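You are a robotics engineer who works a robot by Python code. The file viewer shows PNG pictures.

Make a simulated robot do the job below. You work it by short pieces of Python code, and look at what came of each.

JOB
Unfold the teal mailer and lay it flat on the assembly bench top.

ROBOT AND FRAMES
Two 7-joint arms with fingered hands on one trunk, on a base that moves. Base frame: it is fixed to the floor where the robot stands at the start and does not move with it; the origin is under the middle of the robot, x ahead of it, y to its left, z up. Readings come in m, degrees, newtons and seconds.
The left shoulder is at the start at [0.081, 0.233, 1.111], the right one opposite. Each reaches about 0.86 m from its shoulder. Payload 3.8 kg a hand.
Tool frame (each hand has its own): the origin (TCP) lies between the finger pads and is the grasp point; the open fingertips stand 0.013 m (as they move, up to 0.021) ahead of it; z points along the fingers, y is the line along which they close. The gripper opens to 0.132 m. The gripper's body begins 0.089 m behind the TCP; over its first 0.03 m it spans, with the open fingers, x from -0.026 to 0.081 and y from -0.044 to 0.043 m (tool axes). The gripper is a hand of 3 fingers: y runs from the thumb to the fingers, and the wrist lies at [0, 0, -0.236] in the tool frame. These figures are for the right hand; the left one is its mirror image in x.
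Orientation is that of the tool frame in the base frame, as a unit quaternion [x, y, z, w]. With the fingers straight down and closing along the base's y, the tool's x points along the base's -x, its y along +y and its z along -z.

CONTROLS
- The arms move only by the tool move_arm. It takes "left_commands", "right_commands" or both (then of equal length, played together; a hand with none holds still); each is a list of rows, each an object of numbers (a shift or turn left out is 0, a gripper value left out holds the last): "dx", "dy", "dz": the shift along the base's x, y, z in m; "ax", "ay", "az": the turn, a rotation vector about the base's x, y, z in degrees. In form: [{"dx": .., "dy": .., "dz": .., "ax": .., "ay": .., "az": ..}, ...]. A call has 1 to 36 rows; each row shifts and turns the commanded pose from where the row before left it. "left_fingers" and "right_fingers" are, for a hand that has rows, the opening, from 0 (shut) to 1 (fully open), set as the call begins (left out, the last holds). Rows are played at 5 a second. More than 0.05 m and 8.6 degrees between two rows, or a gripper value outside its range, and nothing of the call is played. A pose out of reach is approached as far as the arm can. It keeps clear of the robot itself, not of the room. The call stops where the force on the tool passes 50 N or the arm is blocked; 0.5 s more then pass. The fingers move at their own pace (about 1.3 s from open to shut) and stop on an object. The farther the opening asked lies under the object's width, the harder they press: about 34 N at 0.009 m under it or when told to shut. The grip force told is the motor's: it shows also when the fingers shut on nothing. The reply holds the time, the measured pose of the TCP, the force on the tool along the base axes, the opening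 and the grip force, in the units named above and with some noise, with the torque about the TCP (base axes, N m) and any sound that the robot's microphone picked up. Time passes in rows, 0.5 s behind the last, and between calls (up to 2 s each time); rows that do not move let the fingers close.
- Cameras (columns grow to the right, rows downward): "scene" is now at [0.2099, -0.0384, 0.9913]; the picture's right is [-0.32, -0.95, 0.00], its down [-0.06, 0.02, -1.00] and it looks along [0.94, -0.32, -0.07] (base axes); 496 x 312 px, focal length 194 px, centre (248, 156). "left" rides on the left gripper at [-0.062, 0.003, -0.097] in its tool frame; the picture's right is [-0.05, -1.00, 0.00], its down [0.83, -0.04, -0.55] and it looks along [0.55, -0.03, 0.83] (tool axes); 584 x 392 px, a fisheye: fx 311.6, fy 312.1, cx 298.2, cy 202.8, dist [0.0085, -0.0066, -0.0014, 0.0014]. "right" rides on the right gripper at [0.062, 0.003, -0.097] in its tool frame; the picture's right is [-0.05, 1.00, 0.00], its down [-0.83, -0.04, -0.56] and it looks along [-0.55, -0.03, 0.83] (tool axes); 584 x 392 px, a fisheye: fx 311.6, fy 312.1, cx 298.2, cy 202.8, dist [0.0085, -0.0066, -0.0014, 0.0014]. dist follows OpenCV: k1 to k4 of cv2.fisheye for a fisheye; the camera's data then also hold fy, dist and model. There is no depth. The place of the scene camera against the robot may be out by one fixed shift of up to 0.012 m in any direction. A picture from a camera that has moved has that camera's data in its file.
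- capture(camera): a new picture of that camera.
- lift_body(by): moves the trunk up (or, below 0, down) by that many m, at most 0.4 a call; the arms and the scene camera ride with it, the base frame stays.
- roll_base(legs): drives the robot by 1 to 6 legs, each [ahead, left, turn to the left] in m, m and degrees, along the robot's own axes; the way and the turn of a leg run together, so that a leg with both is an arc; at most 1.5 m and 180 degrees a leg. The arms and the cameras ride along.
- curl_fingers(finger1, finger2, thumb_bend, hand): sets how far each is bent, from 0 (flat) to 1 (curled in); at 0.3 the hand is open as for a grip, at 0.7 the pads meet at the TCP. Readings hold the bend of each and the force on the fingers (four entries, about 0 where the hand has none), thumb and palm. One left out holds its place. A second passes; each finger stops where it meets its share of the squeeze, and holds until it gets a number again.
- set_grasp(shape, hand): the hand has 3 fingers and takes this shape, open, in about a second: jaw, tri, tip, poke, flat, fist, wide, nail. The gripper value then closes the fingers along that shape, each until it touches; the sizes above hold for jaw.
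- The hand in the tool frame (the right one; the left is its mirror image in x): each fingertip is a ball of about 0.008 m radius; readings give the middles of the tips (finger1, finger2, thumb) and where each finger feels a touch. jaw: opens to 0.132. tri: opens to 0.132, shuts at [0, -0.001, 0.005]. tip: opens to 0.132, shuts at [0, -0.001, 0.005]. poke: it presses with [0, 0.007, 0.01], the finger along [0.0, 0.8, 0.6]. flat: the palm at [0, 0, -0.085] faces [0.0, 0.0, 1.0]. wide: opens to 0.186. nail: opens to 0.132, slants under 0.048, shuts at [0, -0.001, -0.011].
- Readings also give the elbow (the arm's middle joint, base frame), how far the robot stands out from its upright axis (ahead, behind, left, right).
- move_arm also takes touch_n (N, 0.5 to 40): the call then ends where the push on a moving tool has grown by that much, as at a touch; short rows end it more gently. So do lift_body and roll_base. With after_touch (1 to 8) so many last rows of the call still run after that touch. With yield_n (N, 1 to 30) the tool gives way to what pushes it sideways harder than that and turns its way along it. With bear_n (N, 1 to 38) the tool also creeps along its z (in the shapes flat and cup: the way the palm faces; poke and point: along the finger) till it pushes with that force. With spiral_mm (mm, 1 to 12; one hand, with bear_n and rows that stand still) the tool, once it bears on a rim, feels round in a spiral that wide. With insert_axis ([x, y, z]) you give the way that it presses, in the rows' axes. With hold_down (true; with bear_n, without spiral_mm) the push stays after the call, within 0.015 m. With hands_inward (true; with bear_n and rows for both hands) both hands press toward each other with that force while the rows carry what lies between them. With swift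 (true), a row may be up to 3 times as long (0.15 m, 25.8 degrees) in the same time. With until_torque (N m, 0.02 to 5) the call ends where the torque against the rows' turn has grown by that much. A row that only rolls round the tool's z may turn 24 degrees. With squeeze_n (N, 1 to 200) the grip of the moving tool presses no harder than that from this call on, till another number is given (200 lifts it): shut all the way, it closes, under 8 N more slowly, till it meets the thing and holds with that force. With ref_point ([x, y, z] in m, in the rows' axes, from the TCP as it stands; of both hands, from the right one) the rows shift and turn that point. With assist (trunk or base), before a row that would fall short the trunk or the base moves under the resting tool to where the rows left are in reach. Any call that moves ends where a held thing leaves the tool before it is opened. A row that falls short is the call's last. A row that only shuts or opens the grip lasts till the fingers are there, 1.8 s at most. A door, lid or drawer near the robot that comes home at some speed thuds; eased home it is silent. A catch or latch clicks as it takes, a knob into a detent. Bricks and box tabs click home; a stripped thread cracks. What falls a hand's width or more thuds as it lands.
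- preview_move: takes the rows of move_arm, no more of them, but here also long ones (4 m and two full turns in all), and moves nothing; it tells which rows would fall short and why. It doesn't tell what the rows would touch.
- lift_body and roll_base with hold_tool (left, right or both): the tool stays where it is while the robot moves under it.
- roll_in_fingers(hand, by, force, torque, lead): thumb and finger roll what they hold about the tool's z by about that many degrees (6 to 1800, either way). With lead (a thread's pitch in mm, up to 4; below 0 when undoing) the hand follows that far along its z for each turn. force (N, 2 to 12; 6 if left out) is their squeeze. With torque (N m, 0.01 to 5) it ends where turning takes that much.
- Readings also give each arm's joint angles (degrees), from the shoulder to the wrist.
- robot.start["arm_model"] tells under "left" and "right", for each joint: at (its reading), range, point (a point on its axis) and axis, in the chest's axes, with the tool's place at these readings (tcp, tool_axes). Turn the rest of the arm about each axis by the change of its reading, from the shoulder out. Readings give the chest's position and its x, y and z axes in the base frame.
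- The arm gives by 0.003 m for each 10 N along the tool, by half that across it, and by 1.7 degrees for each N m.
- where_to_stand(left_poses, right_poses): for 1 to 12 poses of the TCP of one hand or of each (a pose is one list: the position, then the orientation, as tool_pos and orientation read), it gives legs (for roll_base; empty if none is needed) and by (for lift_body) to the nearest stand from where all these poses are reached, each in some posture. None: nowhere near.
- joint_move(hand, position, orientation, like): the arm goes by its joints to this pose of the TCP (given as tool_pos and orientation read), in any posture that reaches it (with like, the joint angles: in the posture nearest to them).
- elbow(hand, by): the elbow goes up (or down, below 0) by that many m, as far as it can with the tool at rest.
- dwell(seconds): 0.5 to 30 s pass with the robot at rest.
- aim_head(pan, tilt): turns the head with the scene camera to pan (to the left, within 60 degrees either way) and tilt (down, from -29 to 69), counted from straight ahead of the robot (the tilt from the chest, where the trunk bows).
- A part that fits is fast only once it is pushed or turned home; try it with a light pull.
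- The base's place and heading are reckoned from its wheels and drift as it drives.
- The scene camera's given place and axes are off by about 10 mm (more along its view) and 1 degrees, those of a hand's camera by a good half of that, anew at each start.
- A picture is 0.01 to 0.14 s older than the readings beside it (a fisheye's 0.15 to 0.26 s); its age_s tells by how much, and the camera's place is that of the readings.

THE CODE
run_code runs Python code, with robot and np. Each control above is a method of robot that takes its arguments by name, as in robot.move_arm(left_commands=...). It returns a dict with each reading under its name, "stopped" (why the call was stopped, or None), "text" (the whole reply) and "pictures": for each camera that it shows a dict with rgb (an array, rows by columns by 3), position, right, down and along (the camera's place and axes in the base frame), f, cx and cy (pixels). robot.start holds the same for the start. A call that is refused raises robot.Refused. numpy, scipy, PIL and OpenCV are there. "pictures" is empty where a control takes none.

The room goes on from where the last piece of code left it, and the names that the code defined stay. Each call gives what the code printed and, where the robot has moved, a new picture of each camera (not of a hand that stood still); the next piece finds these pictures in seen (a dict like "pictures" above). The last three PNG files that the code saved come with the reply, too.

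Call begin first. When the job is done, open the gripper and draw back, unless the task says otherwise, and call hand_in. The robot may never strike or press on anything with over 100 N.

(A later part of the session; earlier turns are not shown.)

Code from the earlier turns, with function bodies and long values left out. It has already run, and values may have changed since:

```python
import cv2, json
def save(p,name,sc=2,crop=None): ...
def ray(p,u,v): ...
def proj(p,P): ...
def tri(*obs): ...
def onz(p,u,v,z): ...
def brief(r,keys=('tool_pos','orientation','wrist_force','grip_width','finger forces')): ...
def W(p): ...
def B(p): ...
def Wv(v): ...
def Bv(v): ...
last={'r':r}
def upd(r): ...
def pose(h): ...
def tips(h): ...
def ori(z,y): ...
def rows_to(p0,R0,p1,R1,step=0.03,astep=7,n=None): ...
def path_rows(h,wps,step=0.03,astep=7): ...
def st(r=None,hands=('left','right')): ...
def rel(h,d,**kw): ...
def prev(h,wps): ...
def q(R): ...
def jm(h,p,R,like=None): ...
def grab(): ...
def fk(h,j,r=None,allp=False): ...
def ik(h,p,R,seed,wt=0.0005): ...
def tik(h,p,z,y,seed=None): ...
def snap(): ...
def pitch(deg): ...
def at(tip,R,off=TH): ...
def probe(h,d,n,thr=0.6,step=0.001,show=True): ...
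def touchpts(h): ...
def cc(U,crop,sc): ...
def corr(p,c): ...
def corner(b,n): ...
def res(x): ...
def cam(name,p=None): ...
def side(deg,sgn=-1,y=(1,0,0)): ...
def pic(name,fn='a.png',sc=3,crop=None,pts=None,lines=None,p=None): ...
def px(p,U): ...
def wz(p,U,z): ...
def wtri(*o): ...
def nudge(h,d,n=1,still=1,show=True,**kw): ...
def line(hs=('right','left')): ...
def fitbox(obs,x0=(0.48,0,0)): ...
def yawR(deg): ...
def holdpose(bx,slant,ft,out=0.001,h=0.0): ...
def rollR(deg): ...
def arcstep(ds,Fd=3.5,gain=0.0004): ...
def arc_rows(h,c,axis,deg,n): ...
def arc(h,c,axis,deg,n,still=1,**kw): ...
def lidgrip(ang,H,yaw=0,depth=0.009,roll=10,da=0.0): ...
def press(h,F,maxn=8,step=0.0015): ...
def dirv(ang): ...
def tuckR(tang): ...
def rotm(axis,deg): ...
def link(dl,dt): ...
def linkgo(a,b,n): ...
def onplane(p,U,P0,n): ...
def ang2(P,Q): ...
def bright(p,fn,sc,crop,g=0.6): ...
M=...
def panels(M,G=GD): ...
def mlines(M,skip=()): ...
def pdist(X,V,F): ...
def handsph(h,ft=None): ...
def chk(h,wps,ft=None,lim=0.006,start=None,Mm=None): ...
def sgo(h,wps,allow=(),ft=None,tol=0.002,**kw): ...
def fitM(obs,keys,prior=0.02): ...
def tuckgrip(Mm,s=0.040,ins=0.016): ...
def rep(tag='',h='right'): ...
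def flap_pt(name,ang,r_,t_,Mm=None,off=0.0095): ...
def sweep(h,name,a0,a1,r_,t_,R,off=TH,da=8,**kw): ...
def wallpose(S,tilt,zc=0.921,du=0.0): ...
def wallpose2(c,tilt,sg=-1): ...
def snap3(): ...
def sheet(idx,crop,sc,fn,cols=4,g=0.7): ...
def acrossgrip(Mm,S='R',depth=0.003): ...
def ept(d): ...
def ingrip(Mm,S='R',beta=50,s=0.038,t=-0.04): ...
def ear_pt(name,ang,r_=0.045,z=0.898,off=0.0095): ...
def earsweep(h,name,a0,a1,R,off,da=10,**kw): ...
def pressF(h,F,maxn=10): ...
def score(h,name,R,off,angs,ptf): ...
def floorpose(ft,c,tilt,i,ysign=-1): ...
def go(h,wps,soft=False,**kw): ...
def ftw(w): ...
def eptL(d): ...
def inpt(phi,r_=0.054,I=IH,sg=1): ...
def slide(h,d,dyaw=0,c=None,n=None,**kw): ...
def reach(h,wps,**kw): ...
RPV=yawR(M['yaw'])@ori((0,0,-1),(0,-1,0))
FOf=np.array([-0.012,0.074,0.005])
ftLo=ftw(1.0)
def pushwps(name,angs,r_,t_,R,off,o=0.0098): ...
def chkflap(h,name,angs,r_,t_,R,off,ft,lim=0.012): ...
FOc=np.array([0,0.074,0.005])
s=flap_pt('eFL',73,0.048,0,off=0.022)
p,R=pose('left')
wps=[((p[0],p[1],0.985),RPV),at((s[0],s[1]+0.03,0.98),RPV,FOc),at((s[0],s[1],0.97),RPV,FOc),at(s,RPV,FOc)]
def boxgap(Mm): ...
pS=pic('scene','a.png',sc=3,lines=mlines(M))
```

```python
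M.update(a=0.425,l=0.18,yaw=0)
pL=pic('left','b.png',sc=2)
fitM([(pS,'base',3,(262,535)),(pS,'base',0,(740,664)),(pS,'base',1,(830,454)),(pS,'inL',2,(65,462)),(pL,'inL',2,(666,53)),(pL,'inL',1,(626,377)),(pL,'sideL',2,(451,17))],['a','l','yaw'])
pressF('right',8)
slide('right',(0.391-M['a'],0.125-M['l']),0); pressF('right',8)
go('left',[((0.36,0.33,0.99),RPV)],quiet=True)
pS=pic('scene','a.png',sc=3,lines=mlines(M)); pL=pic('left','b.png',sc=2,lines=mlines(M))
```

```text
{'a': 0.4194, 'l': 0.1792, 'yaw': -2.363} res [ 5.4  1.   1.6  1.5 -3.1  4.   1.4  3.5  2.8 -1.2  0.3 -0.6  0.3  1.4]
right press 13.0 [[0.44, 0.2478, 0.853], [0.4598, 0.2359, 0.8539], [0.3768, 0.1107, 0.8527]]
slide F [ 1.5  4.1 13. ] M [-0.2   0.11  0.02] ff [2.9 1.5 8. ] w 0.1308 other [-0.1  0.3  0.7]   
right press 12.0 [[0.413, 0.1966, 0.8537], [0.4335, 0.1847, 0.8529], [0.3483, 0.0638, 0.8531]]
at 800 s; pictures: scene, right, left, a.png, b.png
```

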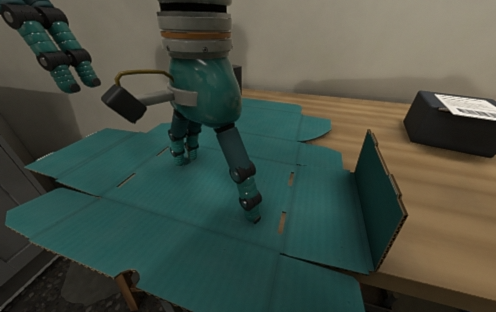

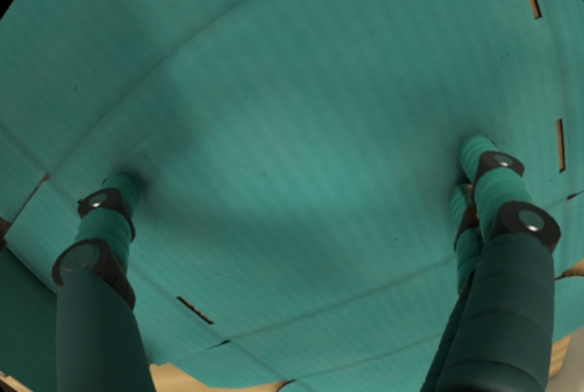

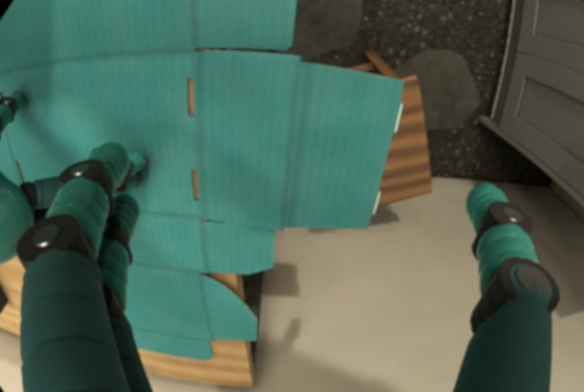

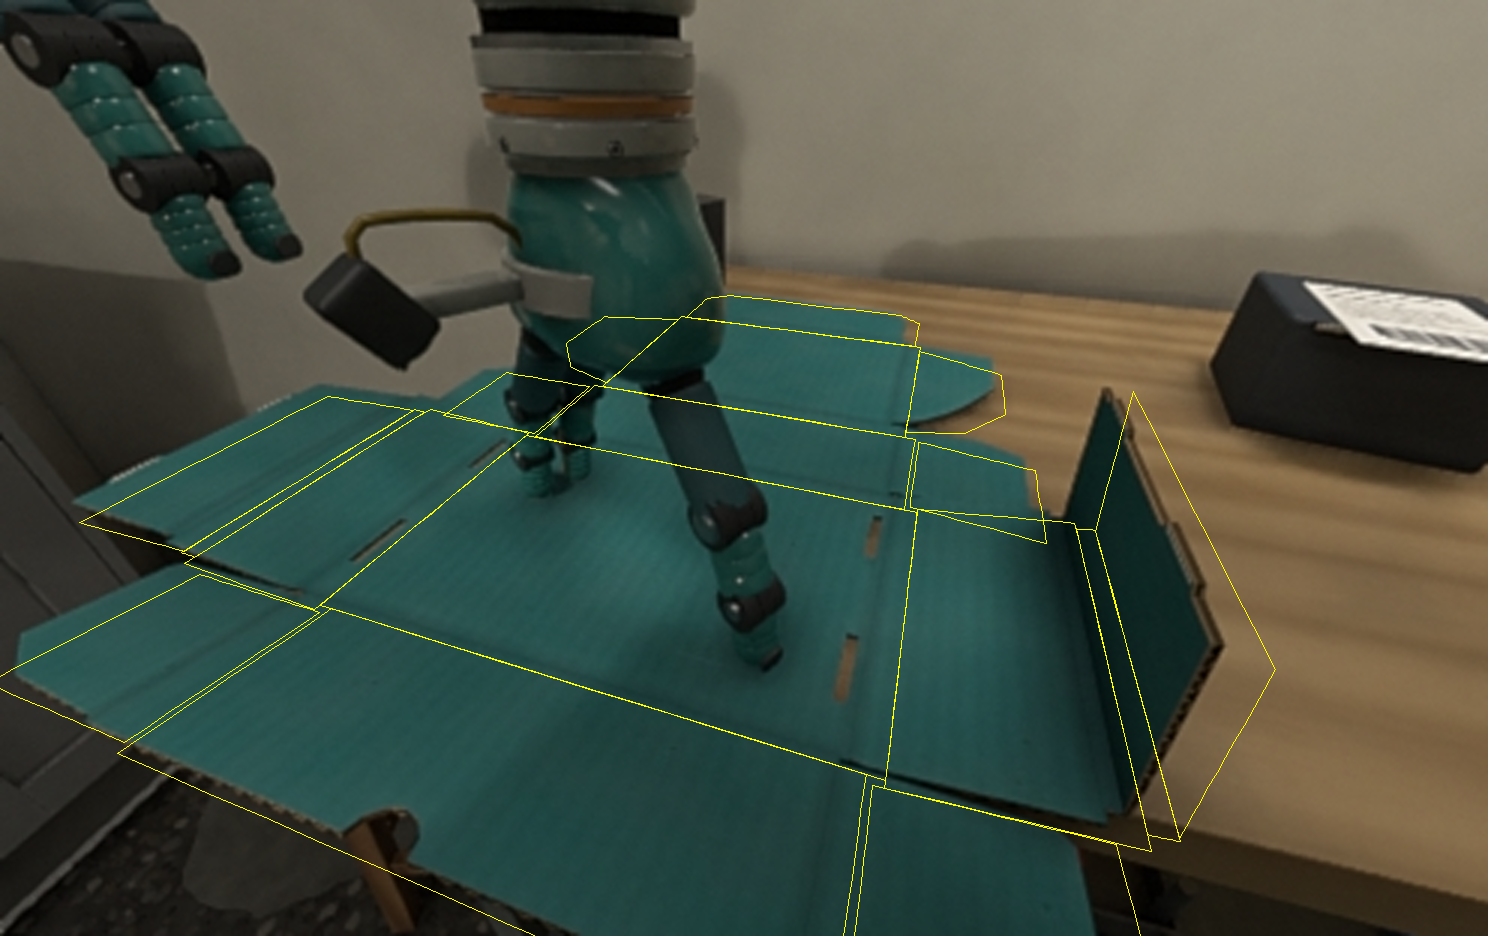

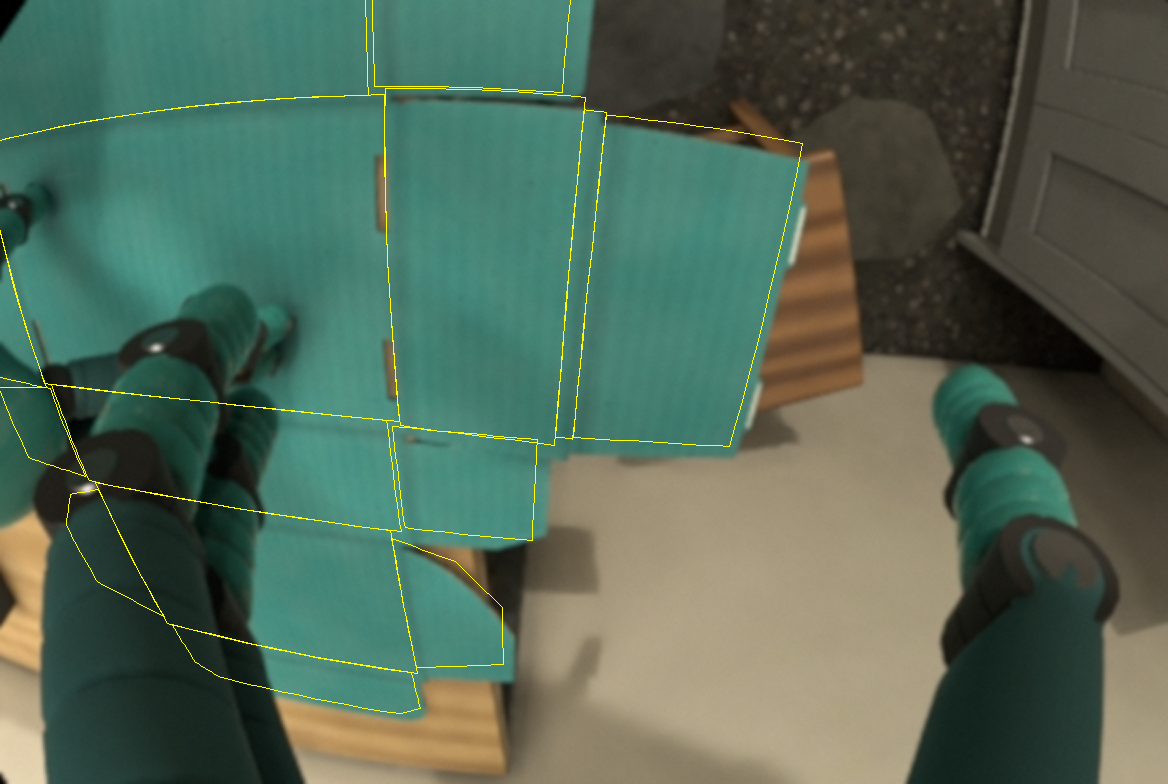

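```python
fitM([(pL,'inL',2,(808,160)),(pL,'inL',1,(738,457)),(pL,'sideL',2,(602,111)),(pL,'sideL',1,(567,460)),(pL,'base',(3,0),(200,108)),(pL,'base',(3,0),(380,100)),(pL,'tuck',(4,5),(425,695))],['a','l','yaw'])
slide('right',(-0.013,0),0); pressF('right',8); M['a']+=0.002
RPV=yawR(M['yaw'])@ori((0,0,-1),(0,-1,0))
s=flap_pt('front',25,0.058,-0.085,off=0.0098)
wps=[at((s[0]+0.01,s[1]+0.03,0.95),RPV,FOf),at(s,RPV,FOf)]
print(chk('left',wps,lim=0.02)); reach('left',wps+pushwps('front',(0,-14),0.058,-0.085,RPV,FOf))
sgo('left',wps,quiet=True,step=0.02)
pL=pic('left','b.png',sc=2,lines=mlines(M))
FR=[]
for a in (10,2,-5,-11):
    go('left',pushwps('front',(a,),0.058,-0.085,RPV,FOf),step=0.004,quiet=True); rep(str(a),'left'); snap3()
    if max(last['r']['left_finger forces'])>4: break
print(tips('left'),touchpts('left'))
go('left',pushwps('front',(25,),0.058,-0.085,RPV,FOf),step=0.006,quiet=True); snap3()
M['front']=0
pS=pic('scene','a.png',sc=3,lines=mlines(M)); pL=pic('left','c.png',sc=2,lines=mlines(M))
```

```text
{'a': 0.3938, 'l': 0.1302, 'yaw': -2.8308} res [ 3.5 -0.6 -0.4 -0.8 -0.4 -0.2 -1.2 -3.5  2.2  2.1  2.2]
slide F [ 2.2  0.4 12.9] M [-0.13  0.08  0.08] ff [3.3 2.1 7.1] w 0.1318 other [ 0.1 -0.1 -1.2]   
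right press 12.9 [[0.4009, 0.1947, 0.8533], [0.4207, 0.1841, 0.8531], [0.335, 0.0608, 0.8537]]
{'front': (0.0162, 'tip0', 'wp1 1.00')}
10 F [-0.  -0.9  0.2] M [-0.04 -0.01  0.  ] ff [0.6 0.  0.1] w 0.1314 other [ 2.1  0.1 13.4]   
2 F [-0.1  0.1  0.9] M [-0.06  0.01  0.  ] ff [1. 0. 0.] w 0.1317 other [ 1.8 -1.3 12.1]   
-5 F [1.7 0.1 2.3] M [-0.19 -0.02  0.11] ff [0.4 2.1 0. ] w 0.1309 other [ 1.6 -0.9 13.4]   
-11 F [1.1 0.1 2.6] M [-0.33 -0.01  0.07] ff [0.  2.9 0.1] w 0.1311 other [ 3.  -0.7 12. ]   
[[0.2564 0.2209 0.8514]
 [0.2806 0.2189 0.8511]
 [0.2764 0.3691 0.8529]] [None, [0.2833, 0.2152, 0.8455], None]
at 810 s; pictures: scene, right, left, b.png, a.png, c.png
```

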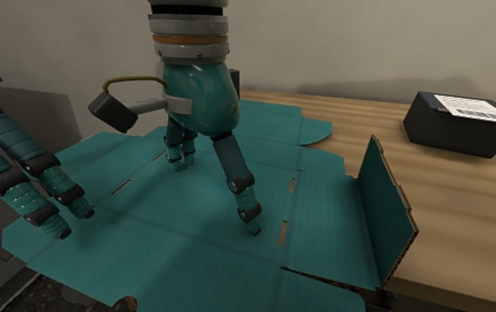

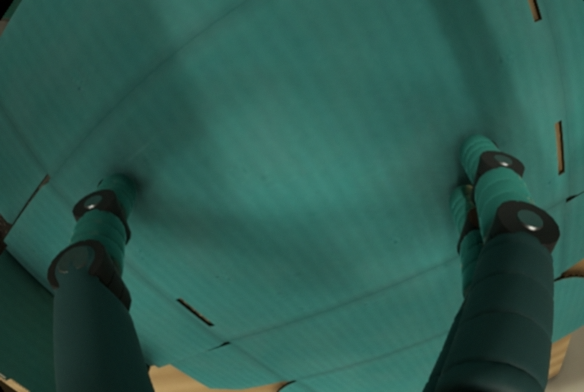

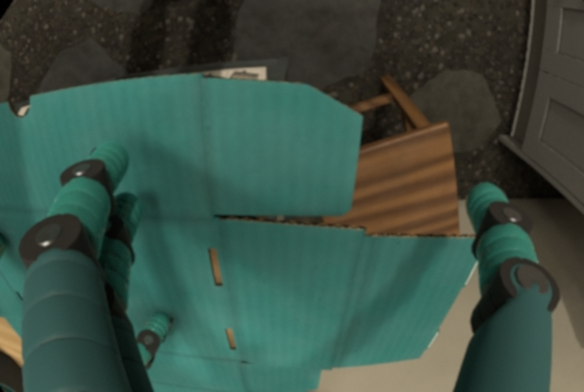

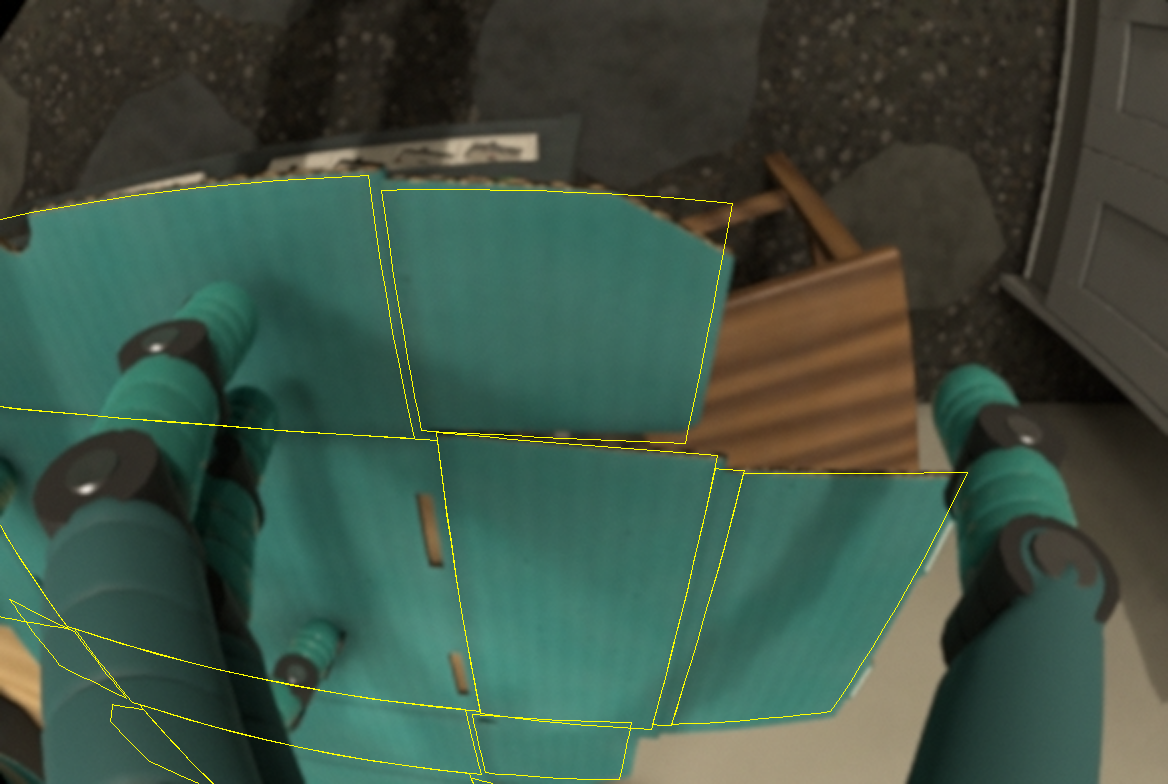

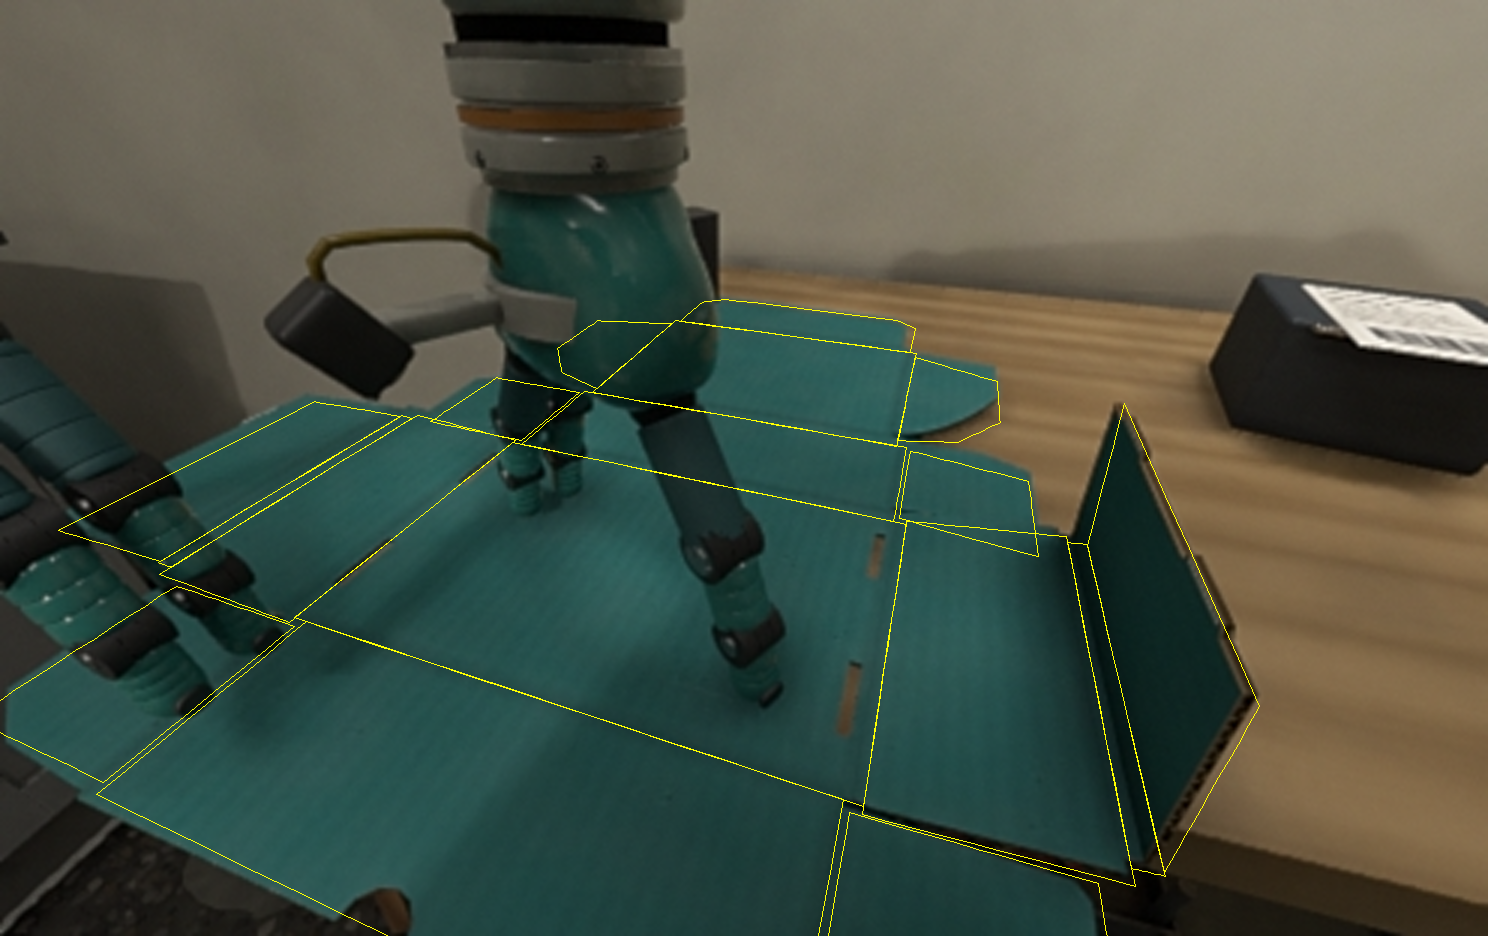

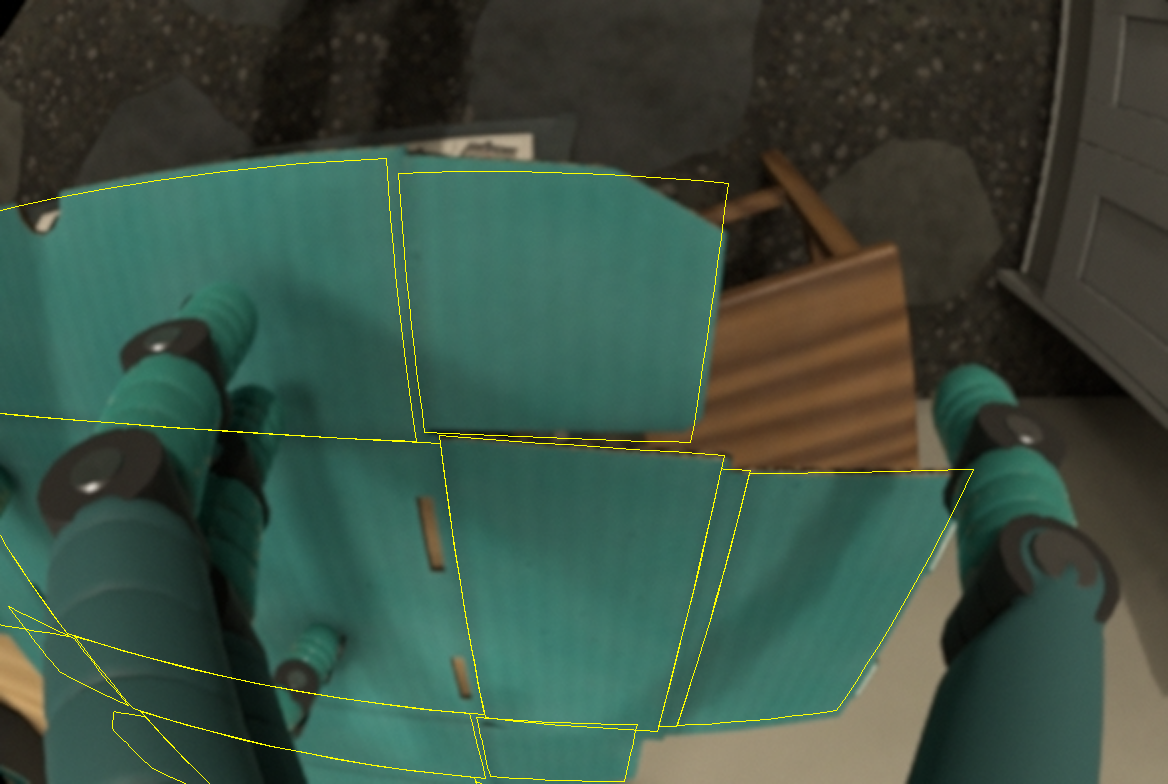

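```python
p,R=pose('left')
go('left',[(p+[0,0.01,0.04],R),((0.40,0.40,0.99),R)],quiet=True)
pressF('right',8)
slide('right',(0.075,-0.035),0); 
p,R=pose('right')
go('right',[(p+[0,0,0.02],R)],quiet=True,step=0.006)
RR0=ori((0,0,-1),(0,1,0))
go('right',[(p+[0,0,0.125],R),((0.455,-0.10,0.995),RR0)],quiet=True,maxturn=50)
upd(robot.aim_head(pan=0,tilt=35))
pS=pic('scene','a.png',sc=3,lines=mlines(M)); pR=pic('right','b.png',sc=2,lines=mlines(M))
```

```text
right press 11.6 [[0.4005, 0.1955, 0.8537], [0.42, 0.1833, 0.8535], [0.3338, 0.0599, 0.8538]]
slide F [-5.2  0.4 10.8] M [-0.06  0.09 -0.03] ff [2.5 2.3 6. ] w 0.1317 other [ 0.2 -0.1  0.5]
at 821 s; pictures: scene, right, left, a.png, b.png
```

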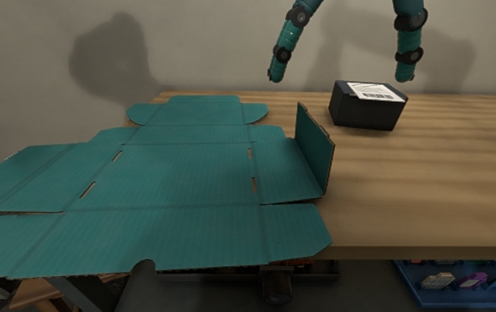

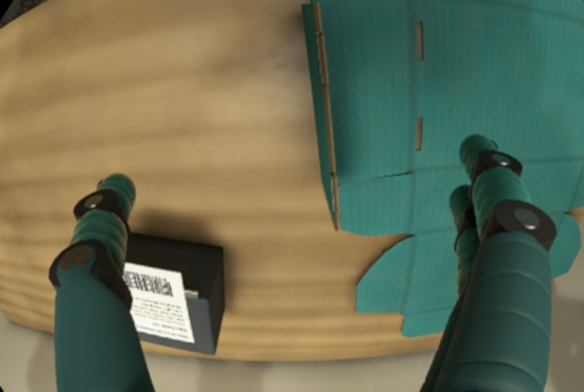

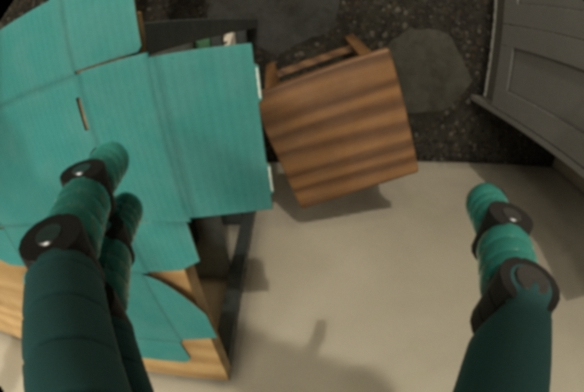

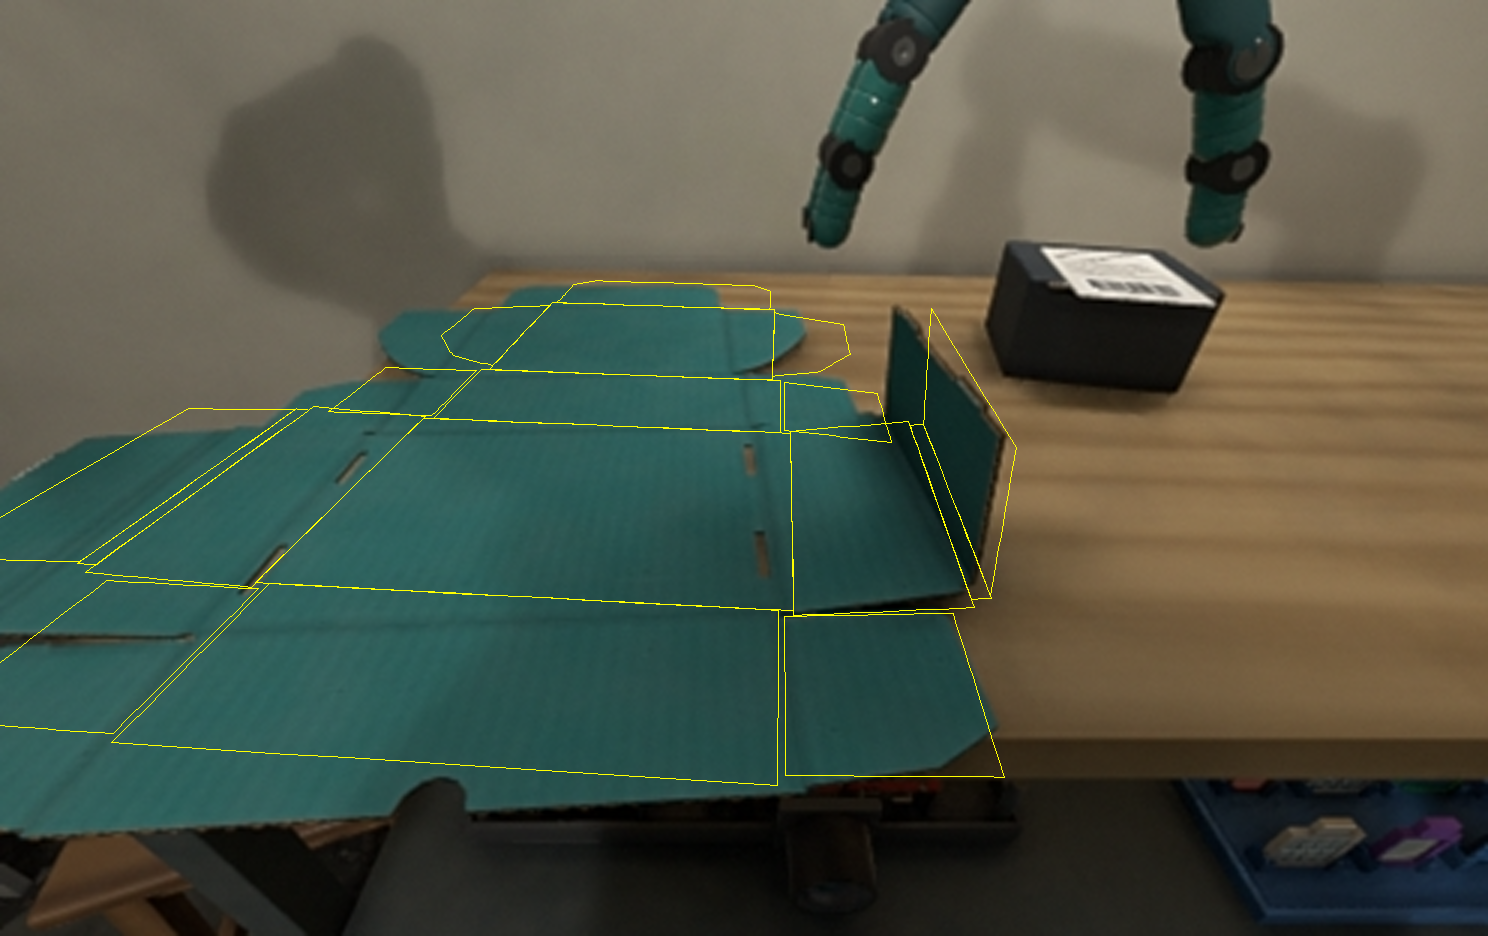

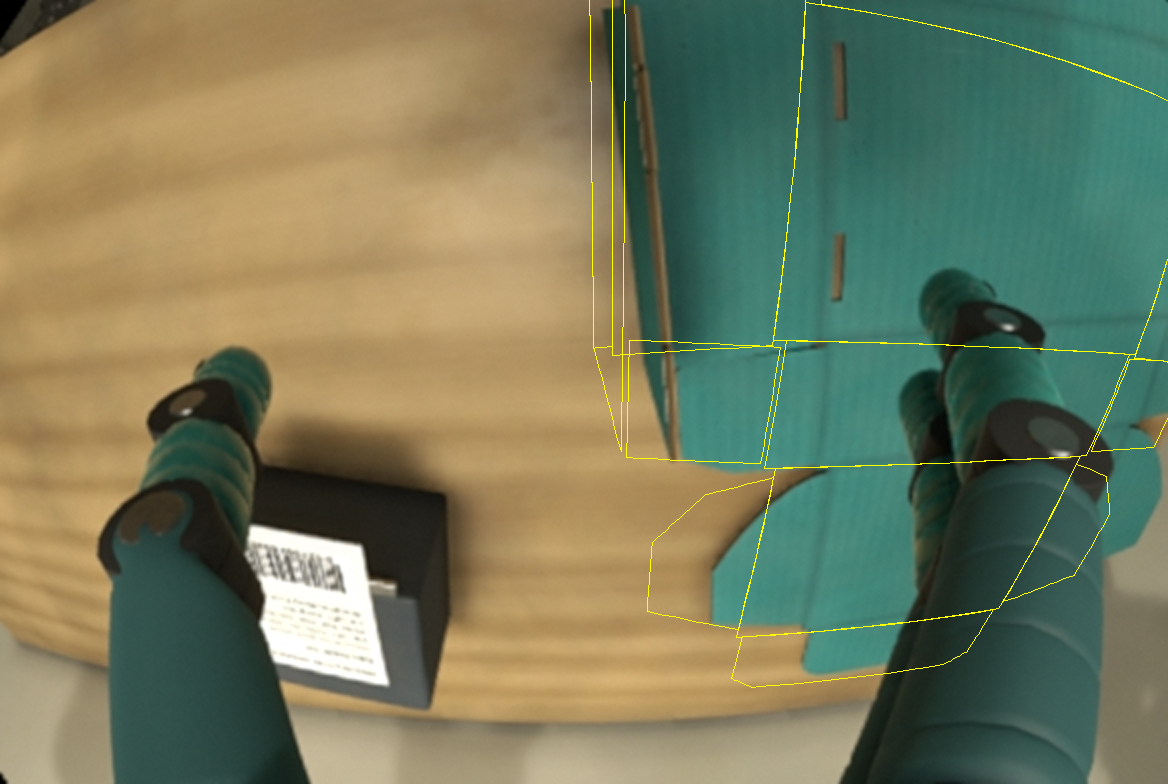

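```python
M.update(a=0.445,l=0.11,yaw=3)
obs=[(pS,'base',3,(182,637)),(pS,'base',0,(780,613)),(pS,'base',1,(770,425)),(pS,'base',2,(362,434)),(pS,'inR',1,(1003,436)),(pS,'inR',2,(896,307)),(pS,'inR',0,(975,592)),
     (pR,'base',1,(817,346)),(pR,'inR',2,(674,458)),(pR,'inR',(1,2),(635,10)),(pR,'inR',0,(604,10)),(pR,'lid',(1,2),(830,624)),(pR,'tuck',(0,1),(804,645))]
fitM(obs,['a','l','yaw','sideR','inR'])
pS=pic('scene','a.png',sc=3,lines=mlines(M)); pR=pic('right','b.png',sc=2,lines=mlines(M))
```

```text
{'a': 0.4427, 'l': 0.1081, 'yaw': 3.4962, 'sideR': 6.6227, 'inR': 86.1484} res [ 4.  -0.9  0.7  0.6 -4.4  3.2  1.8  2.3  0.   2.2  0.1  0.1 -1.  -1.5
  0.4 -5.5 -0.1  1.   0.1  0.9  1.8  0.2  0.3]
at 821 s; pictures: a.png, b.png
```

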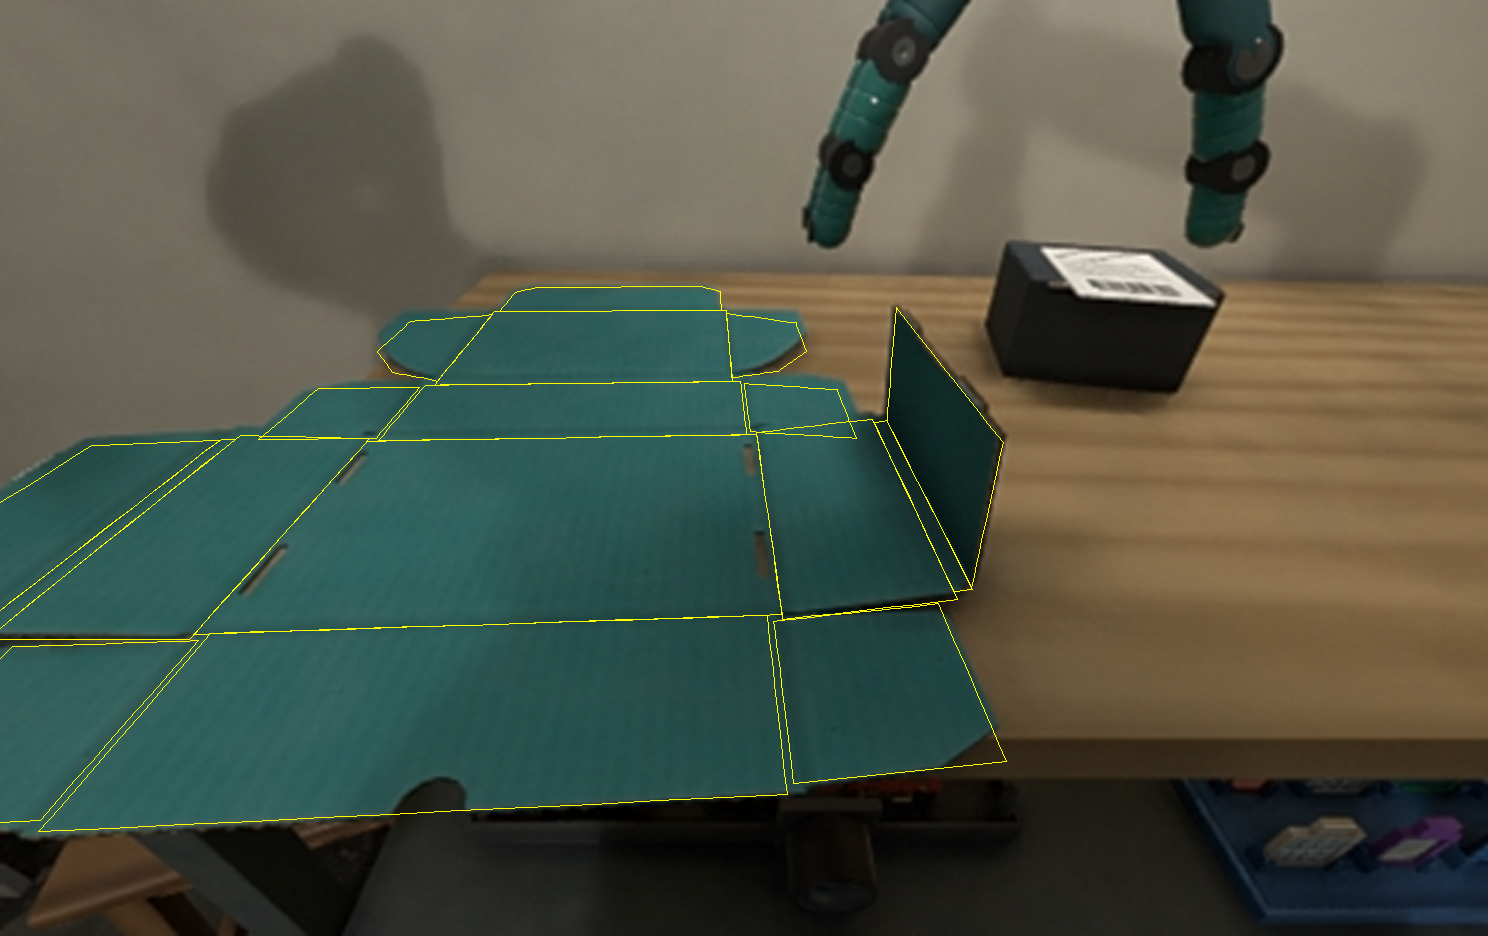

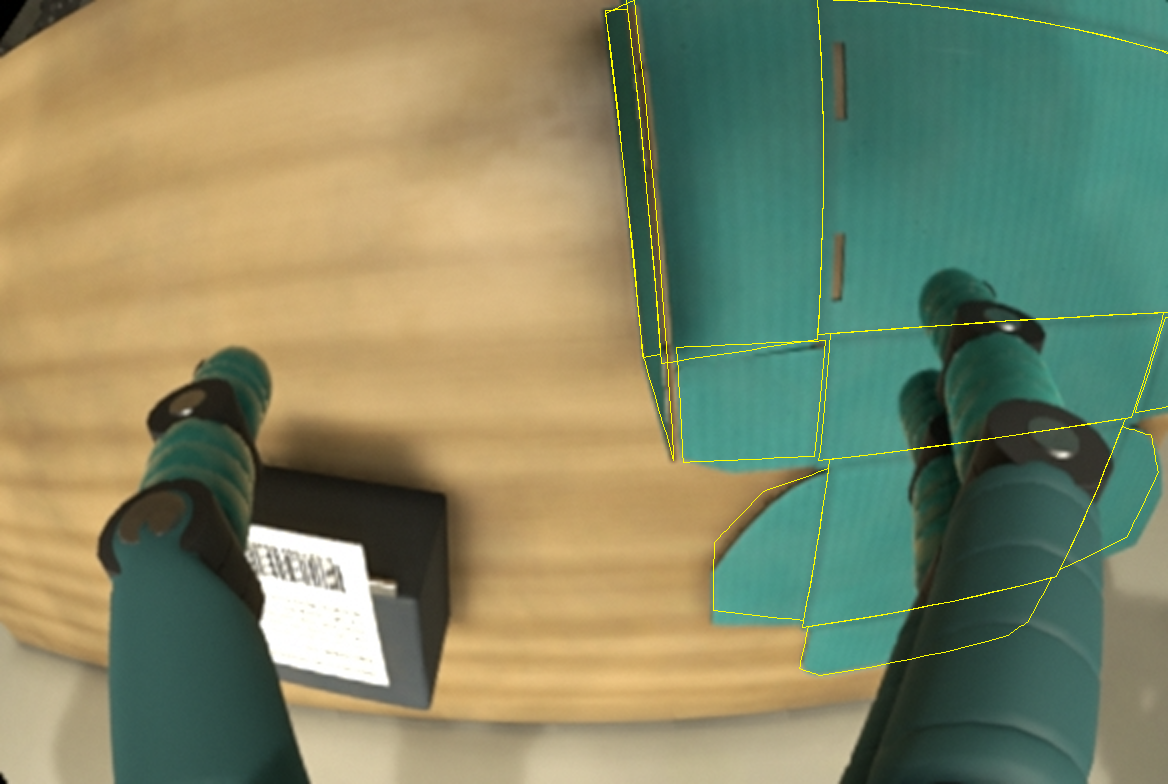

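```python
def edgegrip(Mm,r_=0.052,lead=0):
    V,F=panels(Mm)['inR']; c=F[0]+r_*F[1]; R=ori(-F[1],F[3]); R=rotm(yawR(Mm['yaw'])[:,0],lead)@R
    return c-R[:,2]*0.0045,R
p,R=edgegrip(M); print(p,R.round(2))
ftR25=[[0.012,0.0245,0.005],[-0.012,0.0245,0.005],[0,-0.0255,0.004]]
Mend=dict(M,a=0.47,l=0.085,yaw=0.5,sideR=45,spR=0,inR=-30)
pe,Re=edgegrip(Mend,lead=6); print(pe,Re.round(2), chk('right',[(pe,Re)],ft=[[0.012,0.0095,0.005],[-0.012,0.0095,0.005],[0,-0.0095,0.004]],start=(pe,Re),Mm=Mend,lim=0.03))
reach('right',[(p-R[:,2]*0.04,R),(p,R),edgegrip(dict(Mend,sideR=24,inR=25)),(pe,Re)])
sgo('right',[(p-R[:,2]*0.05,R)],fingers=0.25,ft=ftR25,quiet=True); upd(robot.dwell(seconds=0.6))
sgo('right',[(p,R)],quiet=True,step=0.01)
r=upd(robot.move_arm(right_commands=[{}]*3,right_fingers=0,squeeze_n=5)); upd(robot.dwell(seconds=0.8))
r=upd(robot.move_arm(right_commands=[{}]*3,right_fingers=0,squeeze_n=18)); rep('pinch'); print(tips('right'),touchpts('right'))
pS=pic('scene','a.png',sc=3,lines=mlines(M)); pR=pic('right','b.png',sc=2,lines=mlines(M))
```

```text
[ 0.4544 -0.0831  0.9173] [[-1.   -0.06  0.01]
 [-0.06  0.99 -0.09]
 [-0.   -0.09 -1.  ]]
[ 0.472  -0.1432  0.9224] [[-1.   -0.   -0.01]
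 [-0.01  0.16  0.99]
 [-0.    0.99 -0.16]] {'inR': (0.0, 'tip2', 'wp0 1.00'), 'bench': (0.0293, 'f2.1', 'wp0 1.00')}
pinch F [0.1 0.5 0. ] M [ 0.03  0.03 -0.04] ff [ 8.7  7.8 16.2] w 0.0 other [-0.2  0.1 -1.4]   
[[ 0.4426 -0.0769  0.9111]
 [ 0.466  -0.0757  0.9106]
 [ 0.4551 -0.0903  0.9132]] [[0.4438, -0.0828, 0.9119], [0.4671, -0.0808, 0.9113], [0.4549, -0.0845, 0.9124]]
at 828 s; pictures: scene, right, a.png, b.png
```

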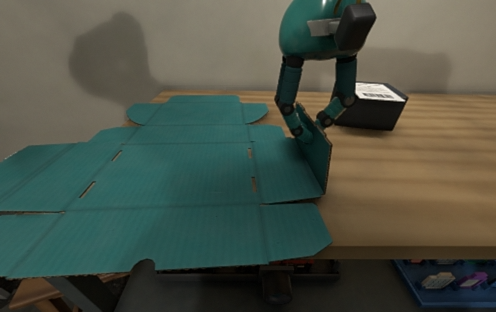

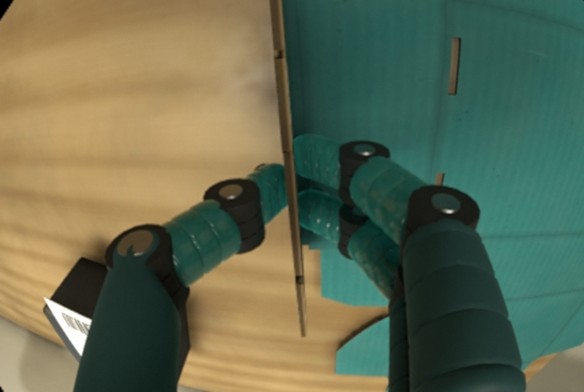

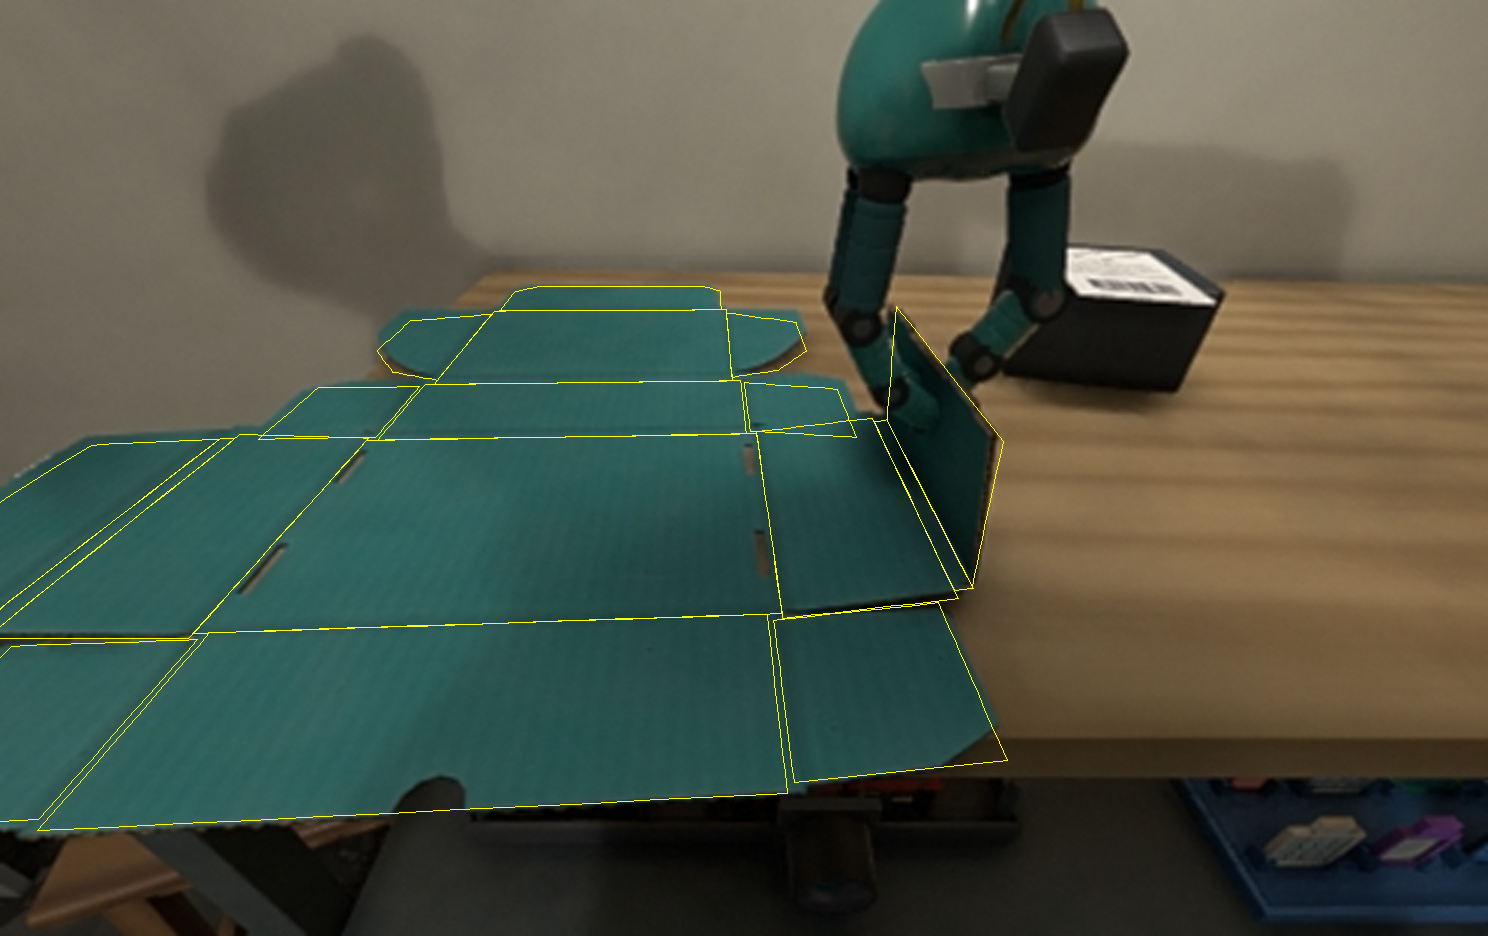

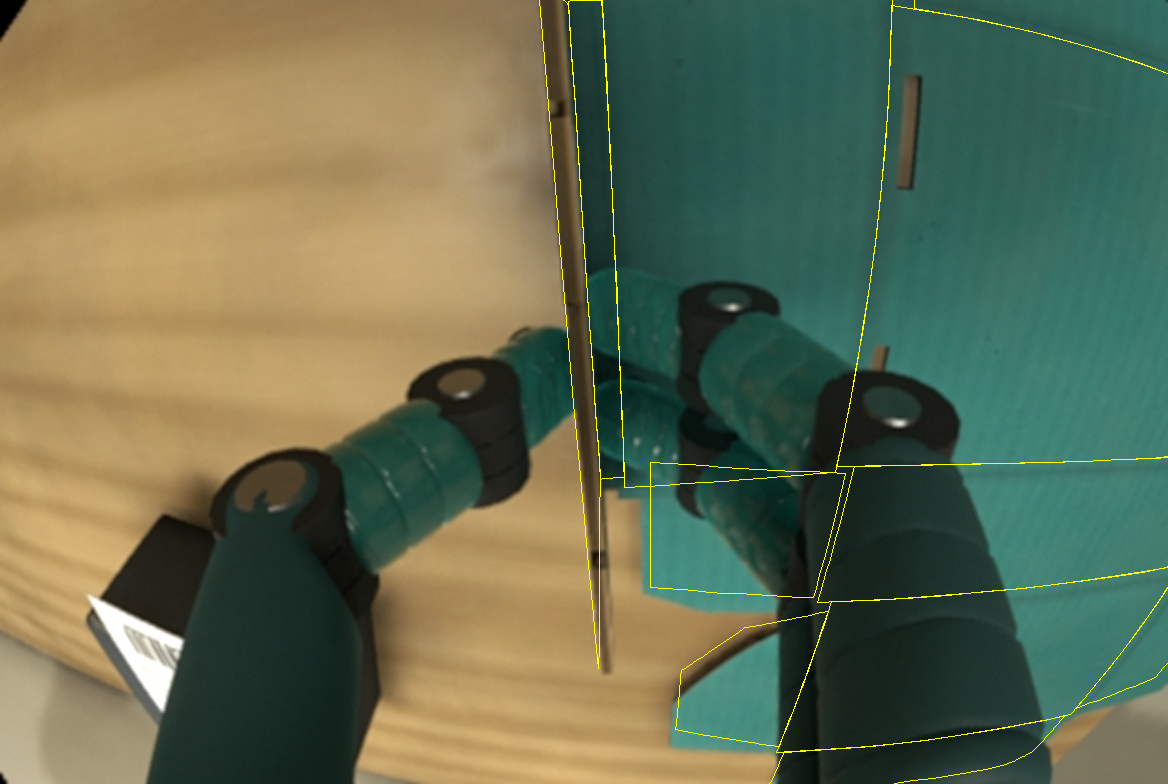

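```python
slide('right',(0.473-M['a'],0.088-M['l']),0.3-M['yaw'],n=12)
upd(robot.aim_head(pan=-5,tilt=28))
pS=pic('scene','a.png',sc=3,lines=mlines(M))
RPV=yawR(M['yaw'])@ori((0,0,-1),(0,-1,0))
cH=np.array([M['a']+0.005,M['l']-0.012,0.866])
wps=[((cH[0],0.20,0.96),RPV),(cH+[0,0.02,0.05],RPV),(cH+[0,0,0.005],RPV)]
print(chk('left',wps,lim=0.02)); reach('left',wps)
sgo('left',wps,quiet=True,step=0.02)
probe('left',(0,0,-1),12,thr=0.8,step=0.001,show=False); pressF('left',4.5); rep('l','left'); rep('r')
pS=pic('scene','b.png',sc=3,lines=mlines(M)); pR=pic('right','c.png',sc=2,lines=mlines(M))
```

```text
slide F [0.3 0.2 0.7] M [ 0.   -0.02  0.05] ff [ 8.6  9.5 18. ] w 0.0 other [0.  0.  0.5]   
{'base': (0.0043, 'tip1', 'wp2 1.00'), 'bench': (0.0073, 'tip1', 'wp2 1.00')}
near {'base': (0.0043, 'tip1', 'wp2 1.00')}
left press 7.0 [[0.4657, 0.0037, 0.8525], [0.4881, 0.0032, 0.8528], [0.477, 0.1529, 0.8535]]
l F [-0.5  0.4  7. ] M [-0.04 -0.04  0.01] ff [2.4 1.9 3. ] w 0.1317 other [ 0.8  0.4 -0.5]   
r F [ 0.8  0.4 -0.5] M [ 0.01 -0.01  0.01] ff [ 8.3  9.8 18.3] w 0.0 other [-0.5  0.4  7. ]
at 846 s; pictures: scene, right, left, a.png, b.png, c.png
```

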